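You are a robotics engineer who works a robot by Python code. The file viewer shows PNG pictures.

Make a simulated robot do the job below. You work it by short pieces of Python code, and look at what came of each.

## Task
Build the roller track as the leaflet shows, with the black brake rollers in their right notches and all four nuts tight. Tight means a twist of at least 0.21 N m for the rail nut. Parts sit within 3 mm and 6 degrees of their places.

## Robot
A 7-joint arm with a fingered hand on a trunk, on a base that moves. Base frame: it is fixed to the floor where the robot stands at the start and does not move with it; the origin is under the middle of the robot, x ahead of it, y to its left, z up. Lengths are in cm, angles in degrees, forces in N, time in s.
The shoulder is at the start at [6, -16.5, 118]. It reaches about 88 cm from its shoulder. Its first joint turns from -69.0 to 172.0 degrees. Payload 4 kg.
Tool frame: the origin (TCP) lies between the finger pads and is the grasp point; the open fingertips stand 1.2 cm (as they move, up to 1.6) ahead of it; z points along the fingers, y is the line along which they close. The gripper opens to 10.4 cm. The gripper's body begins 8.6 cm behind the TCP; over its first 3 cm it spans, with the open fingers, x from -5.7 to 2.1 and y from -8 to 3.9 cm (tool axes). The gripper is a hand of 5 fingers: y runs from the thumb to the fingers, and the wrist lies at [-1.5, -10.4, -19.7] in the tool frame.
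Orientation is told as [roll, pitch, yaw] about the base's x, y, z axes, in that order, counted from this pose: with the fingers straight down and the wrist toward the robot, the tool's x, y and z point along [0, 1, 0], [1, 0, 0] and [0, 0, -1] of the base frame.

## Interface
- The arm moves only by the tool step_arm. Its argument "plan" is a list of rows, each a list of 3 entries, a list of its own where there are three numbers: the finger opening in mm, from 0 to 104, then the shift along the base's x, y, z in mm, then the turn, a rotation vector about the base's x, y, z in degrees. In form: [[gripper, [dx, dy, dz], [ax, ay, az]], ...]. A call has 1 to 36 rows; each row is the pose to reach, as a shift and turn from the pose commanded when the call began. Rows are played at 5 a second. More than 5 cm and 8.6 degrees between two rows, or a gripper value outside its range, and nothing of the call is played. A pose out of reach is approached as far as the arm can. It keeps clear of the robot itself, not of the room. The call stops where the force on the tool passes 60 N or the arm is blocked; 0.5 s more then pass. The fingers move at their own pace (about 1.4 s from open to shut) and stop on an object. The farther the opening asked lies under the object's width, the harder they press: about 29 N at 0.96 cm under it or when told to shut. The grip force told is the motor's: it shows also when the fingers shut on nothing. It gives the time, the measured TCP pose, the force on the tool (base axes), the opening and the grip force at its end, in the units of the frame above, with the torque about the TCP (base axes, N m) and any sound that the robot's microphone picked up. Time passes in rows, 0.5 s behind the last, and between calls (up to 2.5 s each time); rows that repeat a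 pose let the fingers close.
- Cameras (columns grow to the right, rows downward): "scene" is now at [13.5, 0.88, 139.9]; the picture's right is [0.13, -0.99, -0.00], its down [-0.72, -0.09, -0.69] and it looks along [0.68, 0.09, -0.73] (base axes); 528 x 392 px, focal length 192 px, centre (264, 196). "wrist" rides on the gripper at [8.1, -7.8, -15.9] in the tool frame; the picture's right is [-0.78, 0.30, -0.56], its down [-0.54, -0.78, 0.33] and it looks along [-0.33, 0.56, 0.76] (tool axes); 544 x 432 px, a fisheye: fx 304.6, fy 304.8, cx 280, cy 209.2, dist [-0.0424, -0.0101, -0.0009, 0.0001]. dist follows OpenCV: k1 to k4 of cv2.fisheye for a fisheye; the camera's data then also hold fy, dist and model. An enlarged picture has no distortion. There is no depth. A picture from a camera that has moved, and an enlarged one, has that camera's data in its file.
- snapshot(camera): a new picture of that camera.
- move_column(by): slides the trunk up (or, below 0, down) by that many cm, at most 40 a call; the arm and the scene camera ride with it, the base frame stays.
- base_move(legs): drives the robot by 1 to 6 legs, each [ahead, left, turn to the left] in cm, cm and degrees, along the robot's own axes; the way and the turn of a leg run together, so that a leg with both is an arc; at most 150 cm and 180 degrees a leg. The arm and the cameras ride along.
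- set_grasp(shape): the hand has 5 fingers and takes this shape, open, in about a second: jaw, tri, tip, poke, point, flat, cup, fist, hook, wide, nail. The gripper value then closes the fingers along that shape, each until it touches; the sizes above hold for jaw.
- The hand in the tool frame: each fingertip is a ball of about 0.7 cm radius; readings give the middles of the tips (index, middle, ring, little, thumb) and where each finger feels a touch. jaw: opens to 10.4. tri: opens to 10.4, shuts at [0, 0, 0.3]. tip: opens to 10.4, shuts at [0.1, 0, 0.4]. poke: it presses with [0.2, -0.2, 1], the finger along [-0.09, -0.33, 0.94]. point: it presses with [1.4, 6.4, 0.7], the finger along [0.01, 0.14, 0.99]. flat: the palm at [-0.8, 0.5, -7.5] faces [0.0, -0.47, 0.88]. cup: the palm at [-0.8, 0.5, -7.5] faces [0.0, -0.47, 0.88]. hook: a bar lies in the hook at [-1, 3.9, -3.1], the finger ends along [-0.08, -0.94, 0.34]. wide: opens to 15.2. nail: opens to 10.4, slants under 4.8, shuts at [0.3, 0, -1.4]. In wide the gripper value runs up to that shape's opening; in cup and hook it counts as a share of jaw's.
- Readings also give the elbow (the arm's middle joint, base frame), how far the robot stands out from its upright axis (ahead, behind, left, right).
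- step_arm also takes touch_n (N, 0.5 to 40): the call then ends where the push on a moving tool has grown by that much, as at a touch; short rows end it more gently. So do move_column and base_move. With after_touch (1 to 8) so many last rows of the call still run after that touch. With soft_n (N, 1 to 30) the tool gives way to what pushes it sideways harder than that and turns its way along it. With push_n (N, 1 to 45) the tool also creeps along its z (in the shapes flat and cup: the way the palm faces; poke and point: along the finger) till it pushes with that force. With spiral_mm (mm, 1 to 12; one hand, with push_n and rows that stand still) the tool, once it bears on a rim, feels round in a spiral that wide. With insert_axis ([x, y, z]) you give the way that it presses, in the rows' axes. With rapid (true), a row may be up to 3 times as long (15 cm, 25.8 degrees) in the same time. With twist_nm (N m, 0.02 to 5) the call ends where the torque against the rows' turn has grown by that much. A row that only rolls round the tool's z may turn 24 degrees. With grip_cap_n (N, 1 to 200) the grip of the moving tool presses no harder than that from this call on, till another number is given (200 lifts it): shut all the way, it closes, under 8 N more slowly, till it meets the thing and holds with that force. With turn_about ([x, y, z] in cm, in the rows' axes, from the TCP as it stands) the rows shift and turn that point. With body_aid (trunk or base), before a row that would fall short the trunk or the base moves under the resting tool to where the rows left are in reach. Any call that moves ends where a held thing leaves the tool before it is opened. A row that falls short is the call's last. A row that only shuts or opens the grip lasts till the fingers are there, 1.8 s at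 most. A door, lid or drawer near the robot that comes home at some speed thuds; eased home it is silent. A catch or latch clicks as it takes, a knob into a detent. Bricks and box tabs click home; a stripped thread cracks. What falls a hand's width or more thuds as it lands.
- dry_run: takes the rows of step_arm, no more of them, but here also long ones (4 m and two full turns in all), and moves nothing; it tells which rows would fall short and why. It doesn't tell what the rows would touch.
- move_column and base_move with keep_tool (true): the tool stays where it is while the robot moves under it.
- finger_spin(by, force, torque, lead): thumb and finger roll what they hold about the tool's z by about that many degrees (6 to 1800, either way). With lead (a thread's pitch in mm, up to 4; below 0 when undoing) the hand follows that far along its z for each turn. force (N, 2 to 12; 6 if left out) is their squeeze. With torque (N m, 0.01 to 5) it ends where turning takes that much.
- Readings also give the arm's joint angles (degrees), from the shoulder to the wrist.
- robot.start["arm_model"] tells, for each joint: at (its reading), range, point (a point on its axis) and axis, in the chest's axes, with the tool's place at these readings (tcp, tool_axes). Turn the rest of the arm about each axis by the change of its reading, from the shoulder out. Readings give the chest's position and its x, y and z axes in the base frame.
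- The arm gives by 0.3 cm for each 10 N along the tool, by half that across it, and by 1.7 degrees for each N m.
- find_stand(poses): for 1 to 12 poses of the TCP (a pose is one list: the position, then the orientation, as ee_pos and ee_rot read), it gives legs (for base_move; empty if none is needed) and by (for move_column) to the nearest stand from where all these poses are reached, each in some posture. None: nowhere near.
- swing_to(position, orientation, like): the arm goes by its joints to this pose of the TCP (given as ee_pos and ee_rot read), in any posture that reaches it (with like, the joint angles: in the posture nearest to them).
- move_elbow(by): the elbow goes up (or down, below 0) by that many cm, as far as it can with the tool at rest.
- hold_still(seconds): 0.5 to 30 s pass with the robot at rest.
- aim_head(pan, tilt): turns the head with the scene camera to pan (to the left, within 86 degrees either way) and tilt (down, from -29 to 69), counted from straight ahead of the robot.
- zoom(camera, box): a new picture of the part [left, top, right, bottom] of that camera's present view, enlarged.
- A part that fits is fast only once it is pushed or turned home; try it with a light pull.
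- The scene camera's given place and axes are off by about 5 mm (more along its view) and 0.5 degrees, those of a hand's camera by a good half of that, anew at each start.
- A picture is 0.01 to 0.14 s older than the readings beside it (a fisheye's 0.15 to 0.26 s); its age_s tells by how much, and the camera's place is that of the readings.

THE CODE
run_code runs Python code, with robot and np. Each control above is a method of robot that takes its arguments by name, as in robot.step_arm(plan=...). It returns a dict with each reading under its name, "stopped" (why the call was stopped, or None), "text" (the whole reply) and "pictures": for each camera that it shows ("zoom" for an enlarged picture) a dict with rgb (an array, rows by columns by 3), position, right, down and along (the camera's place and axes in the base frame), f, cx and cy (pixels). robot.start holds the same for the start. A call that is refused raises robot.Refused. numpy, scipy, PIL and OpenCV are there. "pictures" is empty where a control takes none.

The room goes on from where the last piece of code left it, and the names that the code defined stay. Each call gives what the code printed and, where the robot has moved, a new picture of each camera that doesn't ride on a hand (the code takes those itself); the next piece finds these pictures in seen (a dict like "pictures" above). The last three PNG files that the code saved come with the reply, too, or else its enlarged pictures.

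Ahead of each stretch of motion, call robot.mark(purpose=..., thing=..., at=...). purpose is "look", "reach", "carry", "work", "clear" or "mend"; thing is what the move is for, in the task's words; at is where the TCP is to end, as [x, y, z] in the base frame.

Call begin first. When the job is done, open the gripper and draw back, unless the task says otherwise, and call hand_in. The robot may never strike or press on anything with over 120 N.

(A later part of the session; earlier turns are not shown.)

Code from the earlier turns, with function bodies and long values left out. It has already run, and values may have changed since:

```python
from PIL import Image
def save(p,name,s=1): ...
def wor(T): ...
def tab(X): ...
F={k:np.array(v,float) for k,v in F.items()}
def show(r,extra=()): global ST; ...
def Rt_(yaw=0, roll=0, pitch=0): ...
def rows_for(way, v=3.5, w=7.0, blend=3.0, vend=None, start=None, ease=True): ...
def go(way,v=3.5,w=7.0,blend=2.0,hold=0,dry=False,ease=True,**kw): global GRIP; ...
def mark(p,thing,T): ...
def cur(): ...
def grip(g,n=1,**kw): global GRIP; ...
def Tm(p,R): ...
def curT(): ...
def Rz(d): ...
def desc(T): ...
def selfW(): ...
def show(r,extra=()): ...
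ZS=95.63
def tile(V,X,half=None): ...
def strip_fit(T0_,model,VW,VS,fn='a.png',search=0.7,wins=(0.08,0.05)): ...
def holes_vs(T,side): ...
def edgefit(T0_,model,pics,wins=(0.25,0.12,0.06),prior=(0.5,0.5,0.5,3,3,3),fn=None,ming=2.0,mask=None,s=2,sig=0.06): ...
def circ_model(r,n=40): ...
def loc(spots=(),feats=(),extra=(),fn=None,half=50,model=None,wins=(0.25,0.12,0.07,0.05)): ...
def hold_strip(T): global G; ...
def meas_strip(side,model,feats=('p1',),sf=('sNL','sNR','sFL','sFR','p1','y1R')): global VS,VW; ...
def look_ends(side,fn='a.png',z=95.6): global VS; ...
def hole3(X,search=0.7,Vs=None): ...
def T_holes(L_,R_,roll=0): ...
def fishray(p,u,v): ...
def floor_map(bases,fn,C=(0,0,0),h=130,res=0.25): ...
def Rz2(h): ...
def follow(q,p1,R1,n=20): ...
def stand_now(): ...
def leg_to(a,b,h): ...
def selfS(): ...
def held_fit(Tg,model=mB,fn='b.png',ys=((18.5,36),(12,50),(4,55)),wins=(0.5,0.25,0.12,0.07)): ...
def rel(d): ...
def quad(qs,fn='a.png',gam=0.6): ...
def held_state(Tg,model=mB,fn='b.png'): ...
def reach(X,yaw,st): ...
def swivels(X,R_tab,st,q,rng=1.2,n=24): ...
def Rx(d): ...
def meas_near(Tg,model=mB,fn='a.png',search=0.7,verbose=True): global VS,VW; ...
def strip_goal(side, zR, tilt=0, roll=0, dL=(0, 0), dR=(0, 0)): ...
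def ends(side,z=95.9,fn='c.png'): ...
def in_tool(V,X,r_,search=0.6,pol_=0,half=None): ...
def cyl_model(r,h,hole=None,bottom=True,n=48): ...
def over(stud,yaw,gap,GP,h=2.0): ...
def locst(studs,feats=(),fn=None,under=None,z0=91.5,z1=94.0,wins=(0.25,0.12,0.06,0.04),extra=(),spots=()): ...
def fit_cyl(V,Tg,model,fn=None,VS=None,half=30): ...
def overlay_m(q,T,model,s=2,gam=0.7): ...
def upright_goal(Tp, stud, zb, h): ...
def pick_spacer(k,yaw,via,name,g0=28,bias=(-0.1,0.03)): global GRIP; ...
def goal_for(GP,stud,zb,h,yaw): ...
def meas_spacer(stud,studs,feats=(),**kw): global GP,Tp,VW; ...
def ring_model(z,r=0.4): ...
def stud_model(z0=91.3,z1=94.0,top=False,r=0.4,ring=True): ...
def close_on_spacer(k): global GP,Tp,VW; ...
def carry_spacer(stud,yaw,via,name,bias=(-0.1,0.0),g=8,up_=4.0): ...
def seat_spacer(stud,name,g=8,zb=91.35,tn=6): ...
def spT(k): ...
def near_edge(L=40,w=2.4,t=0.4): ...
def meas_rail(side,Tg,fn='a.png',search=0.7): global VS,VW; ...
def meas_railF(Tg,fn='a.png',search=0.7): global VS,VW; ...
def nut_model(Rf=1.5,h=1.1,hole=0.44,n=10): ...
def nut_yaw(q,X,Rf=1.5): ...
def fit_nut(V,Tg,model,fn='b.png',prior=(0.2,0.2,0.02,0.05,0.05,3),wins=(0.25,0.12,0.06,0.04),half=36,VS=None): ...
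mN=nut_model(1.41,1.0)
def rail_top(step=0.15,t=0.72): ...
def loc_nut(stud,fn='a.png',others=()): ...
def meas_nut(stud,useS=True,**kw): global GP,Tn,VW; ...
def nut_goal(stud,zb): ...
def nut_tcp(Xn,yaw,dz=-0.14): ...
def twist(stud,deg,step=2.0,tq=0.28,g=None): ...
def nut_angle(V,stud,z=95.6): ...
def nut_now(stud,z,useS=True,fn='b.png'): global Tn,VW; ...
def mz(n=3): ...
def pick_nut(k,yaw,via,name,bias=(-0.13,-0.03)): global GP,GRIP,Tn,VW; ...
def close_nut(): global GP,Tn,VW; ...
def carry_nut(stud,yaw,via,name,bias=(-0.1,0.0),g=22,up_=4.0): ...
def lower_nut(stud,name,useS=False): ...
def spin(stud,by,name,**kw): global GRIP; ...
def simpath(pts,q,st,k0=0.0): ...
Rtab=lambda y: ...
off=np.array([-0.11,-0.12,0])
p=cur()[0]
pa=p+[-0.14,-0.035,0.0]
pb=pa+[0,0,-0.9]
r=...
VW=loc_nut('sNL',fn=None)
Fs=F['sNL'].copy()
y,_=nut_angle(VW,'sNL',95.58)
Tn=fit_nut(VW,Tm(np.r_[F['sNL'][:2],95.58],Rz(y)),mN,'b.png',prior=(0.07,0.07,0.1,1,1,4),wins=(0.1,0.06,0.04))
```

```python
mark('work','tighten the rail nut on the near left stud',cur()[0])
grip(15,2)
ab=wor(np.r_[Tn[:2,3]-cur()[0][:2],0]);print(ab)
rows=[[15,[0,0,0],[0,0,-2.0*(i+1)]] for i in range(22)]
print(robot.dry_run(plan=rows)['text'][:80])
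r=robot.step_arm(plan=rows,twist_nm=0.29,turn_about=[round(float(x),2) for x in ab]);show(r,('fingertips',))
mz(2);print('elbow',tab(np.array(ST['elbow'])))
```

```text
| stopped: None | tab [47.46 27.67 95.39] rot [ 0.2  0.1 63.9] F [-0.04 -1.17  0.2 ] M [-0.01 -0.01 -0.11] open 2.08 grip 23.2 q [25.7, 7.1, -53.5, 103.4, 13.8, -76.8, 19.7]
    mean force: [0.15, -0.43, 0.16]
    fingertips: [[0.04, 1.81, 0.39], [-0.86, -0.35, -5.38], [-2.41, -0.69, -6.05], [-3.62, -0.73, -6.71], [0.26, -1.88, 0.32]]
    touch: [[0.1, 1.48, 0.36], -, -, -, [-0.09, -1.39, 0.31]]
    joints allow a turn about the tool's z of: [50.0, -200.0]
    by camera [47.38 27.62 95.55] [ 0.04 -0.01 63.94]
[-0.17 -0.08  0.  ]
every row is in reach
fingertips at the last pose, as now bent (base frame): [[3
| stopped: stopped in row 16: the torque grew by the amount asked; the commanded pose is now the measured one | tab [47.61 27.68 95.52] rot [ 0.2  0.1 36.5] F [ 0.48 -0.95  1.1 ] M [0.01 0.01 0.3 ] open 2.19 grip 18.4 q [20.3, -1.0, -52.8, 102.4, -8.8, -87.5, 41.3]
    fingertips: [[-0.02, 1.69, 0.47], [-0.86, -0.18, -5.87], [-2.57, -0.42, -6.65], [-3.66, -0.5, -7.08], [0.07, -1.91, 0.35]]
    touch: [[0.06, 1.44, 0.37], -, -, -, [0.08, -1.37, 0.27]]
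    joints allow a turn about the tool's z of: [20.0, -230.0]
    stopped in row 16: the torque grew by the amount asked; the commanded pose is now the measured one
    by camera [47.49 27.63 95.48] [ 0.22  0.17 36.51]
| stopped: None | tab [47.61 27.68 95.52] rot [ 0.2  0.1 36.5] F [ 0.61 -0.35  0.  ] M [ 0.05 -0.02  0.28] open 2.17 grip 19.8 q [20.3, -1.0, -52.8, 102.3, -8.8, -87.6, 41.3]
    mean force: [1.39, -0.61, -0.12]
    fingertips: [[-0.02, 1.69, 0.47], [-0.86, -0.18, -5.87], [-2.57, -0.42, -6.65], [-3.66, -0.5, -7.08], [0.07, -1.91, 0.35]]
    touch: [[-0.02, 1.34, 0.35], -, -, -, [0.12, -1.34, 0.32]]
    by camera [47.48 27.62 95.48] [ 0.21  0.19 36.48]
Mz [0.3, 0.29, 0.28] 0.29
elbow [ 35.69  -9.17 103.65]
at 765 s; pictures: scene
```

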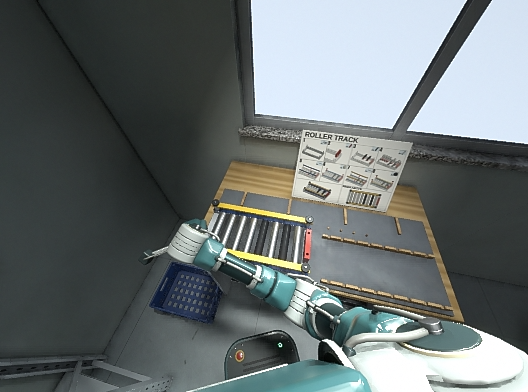

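```python
p0=cur()[0];q=np.array(ST['joint angles'],float);st=np.r_[stand_now(),ST['chest position'][2]]
pend=np.array([47,-28,108.])
way=[(np.r_[p0[:2],100],None,45,2.0),(np.array([47.5,18,105]),Rt_(36),70),(pend,Rt_(25),104)]
go(way,v=4,w=8,blend=3,hold=1,dry=True)
o=simpath([(p0,36.5),(np.r_[p0[:2],100],36.5),([47.5,18,105],36),(pend,25)],q,st)
for X,qq,P in o[1::2]:print(X.round(1),qq.round(0),'elbow',P[3].round(1),'wrist',P[5].round(1))
VW=selfW();save(tile(VW,F['sNL']-[0,0,0.5],36),'a.png')
```

```text
21 would fall short: row 10, 11, 12, 13, 14, 15, 16, 17, 18, 19, 20, 21 (row 10: joint 4 at its end (1 is at the shoulder); short by 2.4 cm and 1.0 degrees; the last pose is in reach with the trunk moved by 5.0 cm; with body_aid the robot looks for a place from which the rows are in reach)
fingertips at the last pose, as now bent (base frame): [[55.2, -7.4, 107.7], [54.5, -9.4, 114.0], [55.5, -10.7, 114.7], [56.3, -11.6, 115.2], [52.7, -10.0, 107.8]]
[47.5 27.7 96.6] [ 21.  -1. -52. 104.  -8. -89.  40.] elbow [ 35.8  -9.  103.8] wrist [ 40.   20.2 116.3]
[47.5 27.7 97.8] [ 22.  -1. -52. 105.  -7. -91.  40.] elbow [ 36.   -8.6 104. ] wrist [ 40.   20.2 117.5]
[47.5 27.7 98.9] [ 22.  -2. -51. 106.  -7. -93.  39.] elbow [ 36.2  -8.2 104.2] wrist [ 40.   20.2 118.6]
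[ 47.5  27.7 100. ] [ 23.  -2. -51. 107.  -7. -94.  39.] elbow [ 36.5  -7.7 104.4] wrist [ 40.   20.2 119.7]
[ 47.5  25.2 101.2] [ 22.   0. -50. 112.  -6. -97.  38.] elbow [ 36.7  -9.2 104.1] wrist [ 40.   17.8 121. ]
[ 47.5  22.8 102.5] [  21.    3.  -48.  118.   -5. -100.   37.] elbow [ 36.9 -10.7 103.9] wrist [ 40.   15.4 122.2]
[ 47.5  20.4 103.8] [  21.    5.  -47.  123.   -3. -103.   36.] elbow [ 37.1 -12.1 103.8] wrist [ 40.   13.  123.5]
[ 47.5  18.  105. ] [  20.    7.  -45.  128.   -2. -106.   35.] elbow [ 37.4 -13.4 103.7] wrist [ 39.9  10.6 124.7]
[ 47.4   6.5 105.8] [  10.   21.  -34.  145.    5. -107.   34.] elbow [ 35.5 -23.7 103.7] wrist [ 39.5  -0.5 125.5]
[ 47.2  -5.  106.5] [-11.  38.  -8. 156.  21. -97.  34.] elbow [ 30.1 -36.7 108.4] wrist [ 39.  -11.6 126.2]
[ 47.1 -16.5 107.2] [-48.  38.  39. 156.  46. -76.  19.] elbow [ 16.9 -43.9 116.5] wrist [ 38.6 -22.7 127. ]
[ 47. -28. 108.] [-63.  27.  66. 146.  71. -67.  -5.] elbow [  8.1 -42.7 120.9] wrist [ 38.2 -33.8 127.7]
at 765 s; pictures: scene, a.png
```

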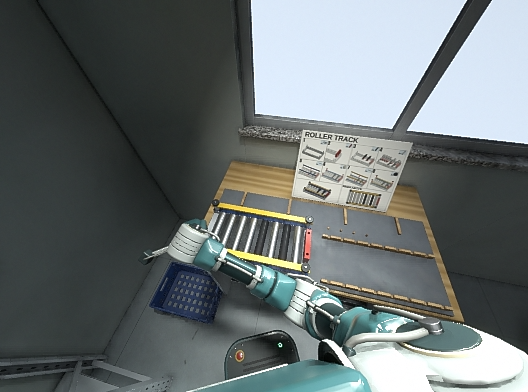

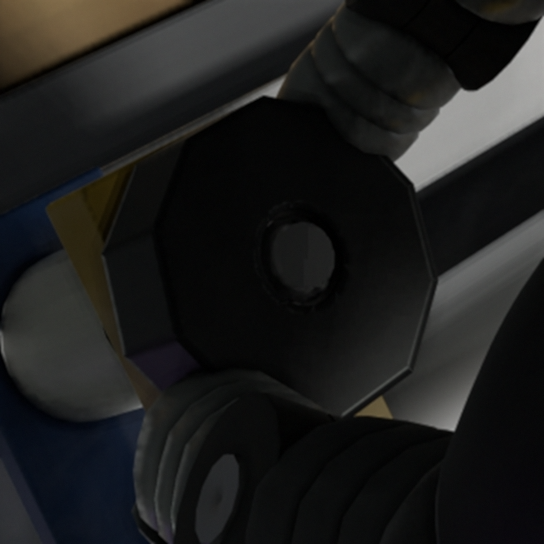

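```python
pend=np.array([34,31,106.])
way=[(np.r_[p0[:2],100],None,48,2.0),(np.array([44,28.5,103.5]),Rt_(40),75),(pend,Rt_(50),104)]
rows=rows_for(way,3.5,8,3,ease=True);t=robot.dry_run(plan=rows)['text'];print(t)
o=simpath([(p0,36.5),(np.r_[p0[:2],100],36.5),([44,28.5,103.5],40),(pend,50)],q,st)
for X,qq,P in o[7::4]:print(X.round(1),qq.round(0),'elbow',P[3].round(1),'wrist',P[5].round(1))
if t.startswith('every row'):
    mark('clear','let go of the last rail nut and draw back',pend)
    robot.step_arm(plan=[[38,[0,0,0],[0,0,0]]]);GRIP=38
    r=go(way,v=3.5,w=8,blend=3,hold=2);print(tab(np.array(r['elbow'])))
```

```text
every row is in reach
fingertips at the last pose, as now bent (base frame): [[20.6, 43.0, 105.7], [20.9, 40.9, 112.0], [22.3, 40.2, 112.7], [23.4, 39.7, 113.2], [19.5, 39.5, 105.8]]
[ 47.5  27.7 100. ] [ 23.  -2. -51. 107.  -7. -94.  39.] elbow [ 36.5  -7.7 104.4] wrist [ 40.   20.2 119.7]
[ 45.8  28.1 101.8] [ 24.  -4. -52. 109.  -7. -98.  38.] elbow [ 36.3  -6.8 104.6] wrist [ 38.5  20.4 121.5]
[ 44.   28.5 103.5] [  24.   -6.  -53.  111.   -7. -101.   38.] elbow [ 36.1  -5.7 104.9] wrist [ 37.   20.6 123.2]
[ 39.   29.8 104.8] [  24.   -9.  -58.  113.   -8. -104.   37.] elbow [ 34.7  -4.1 105. ] wrist [ 32.7  21.3 124.5]
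[ 34.  31. 106.] [  23.  -13.  -64.  113.   -9. -106.   37.] elbow [ 33.1  -2.3 105.3] wrist [ 28.4  22.  125.7]
| stopped: None | tab [ 33.8   31.28 106.06] rot [ 0.  -0.2 49.7] F [-0.59 -0.41  0.  ] M [ 0.03 -0.    0.  ] open 9.45 grip 0.2 q [47.5, -5.9, -79.2, 112.6, 14.5, -105.4, 65.7]
    mean force: [0.25, -0.11, -0.06]
    joints allow a turn about the tool's z of: [60.0, -180.0]
    by camera [ 33.81  31.03 106.07] [-0.13 -0.12 49.7 ]
[ 45.33  -1.43 112.61]
at 769 s; pictures: scene
```

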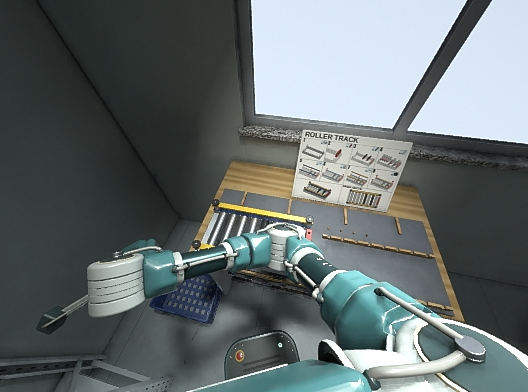

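```python
w=robot.snapshot(camera='wrist')['pictures']['wrist'];save(w,'a.png')
z=robot.zoom(camera='scene',box=[185,185,325,289])['pictures']['zoom'];save(z,'b.png')
z=robot.zoom(camera='scene',box=[288,122,412,214])['pictures']['zoom'];save(z,'c.png')
```

```text
at 772 s; pictures: a.png, b.png, c.png
```

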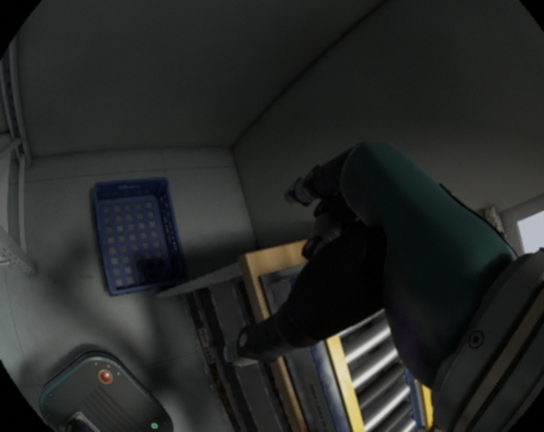

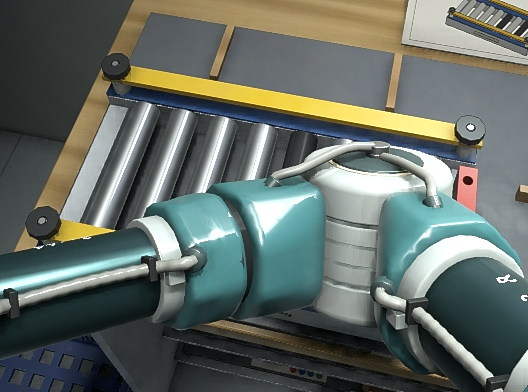

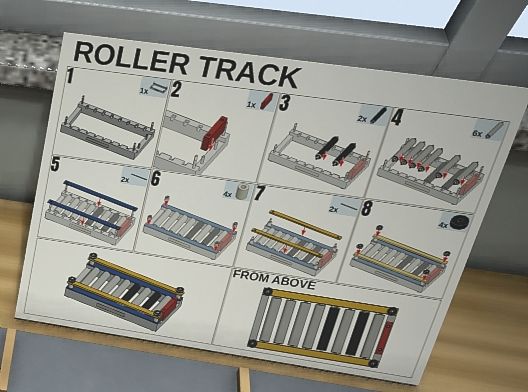

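```python
VS=selfS();ims=[]
for k in ('sFL','sFR','sNL'):
    ims.append(np.asarray(tile(VS,F[k]-[0,0,1.5],13)['rgb']))
ims.append(np.asarray(robot.zoom(camera='scene',box=[325,200,475,311])['pictures']['zoom']['rgb']))
h=min(i.shape[0] for i in ims);w_=min(i.shape[1] for i in ims);ims=[i[:h,:w_] for i in ims]
Image.fromarray((255*(np.vstack([np.hstack(ims[:2]),np.hstack(ims[2:])])/255.)**0.7).astype(np.uint8)).save('a.png')
```

```text
at 774 s; pictures: a.png
```

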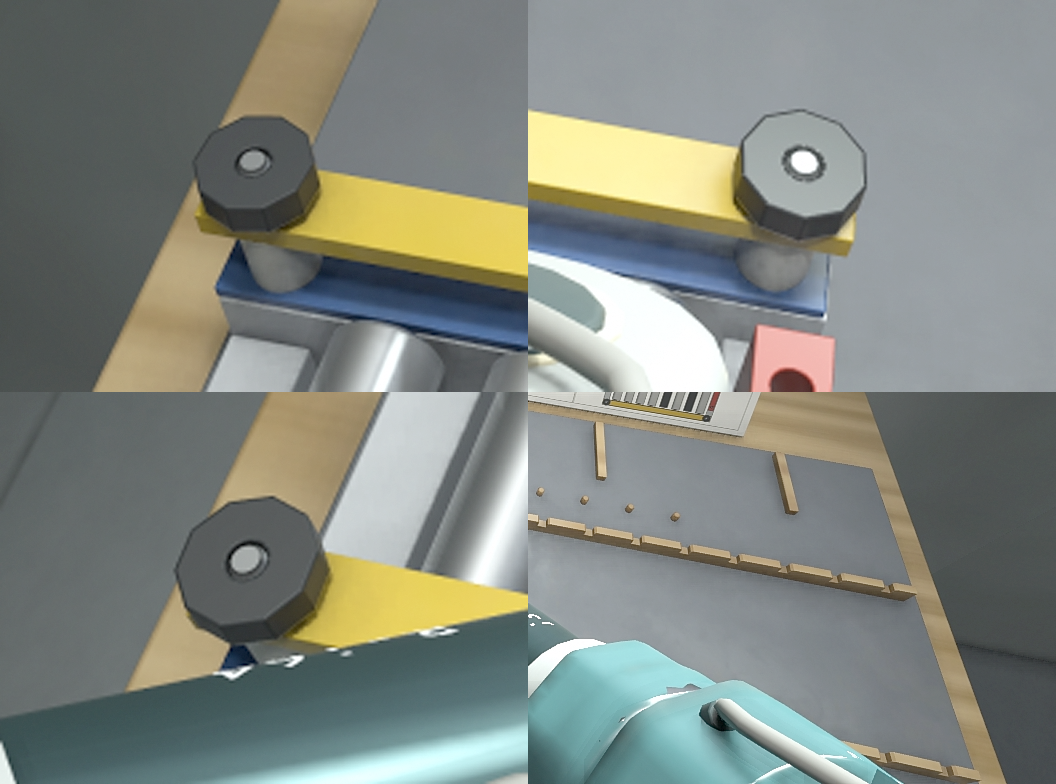

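Request:
hand_in()

```text
Handed in.
```

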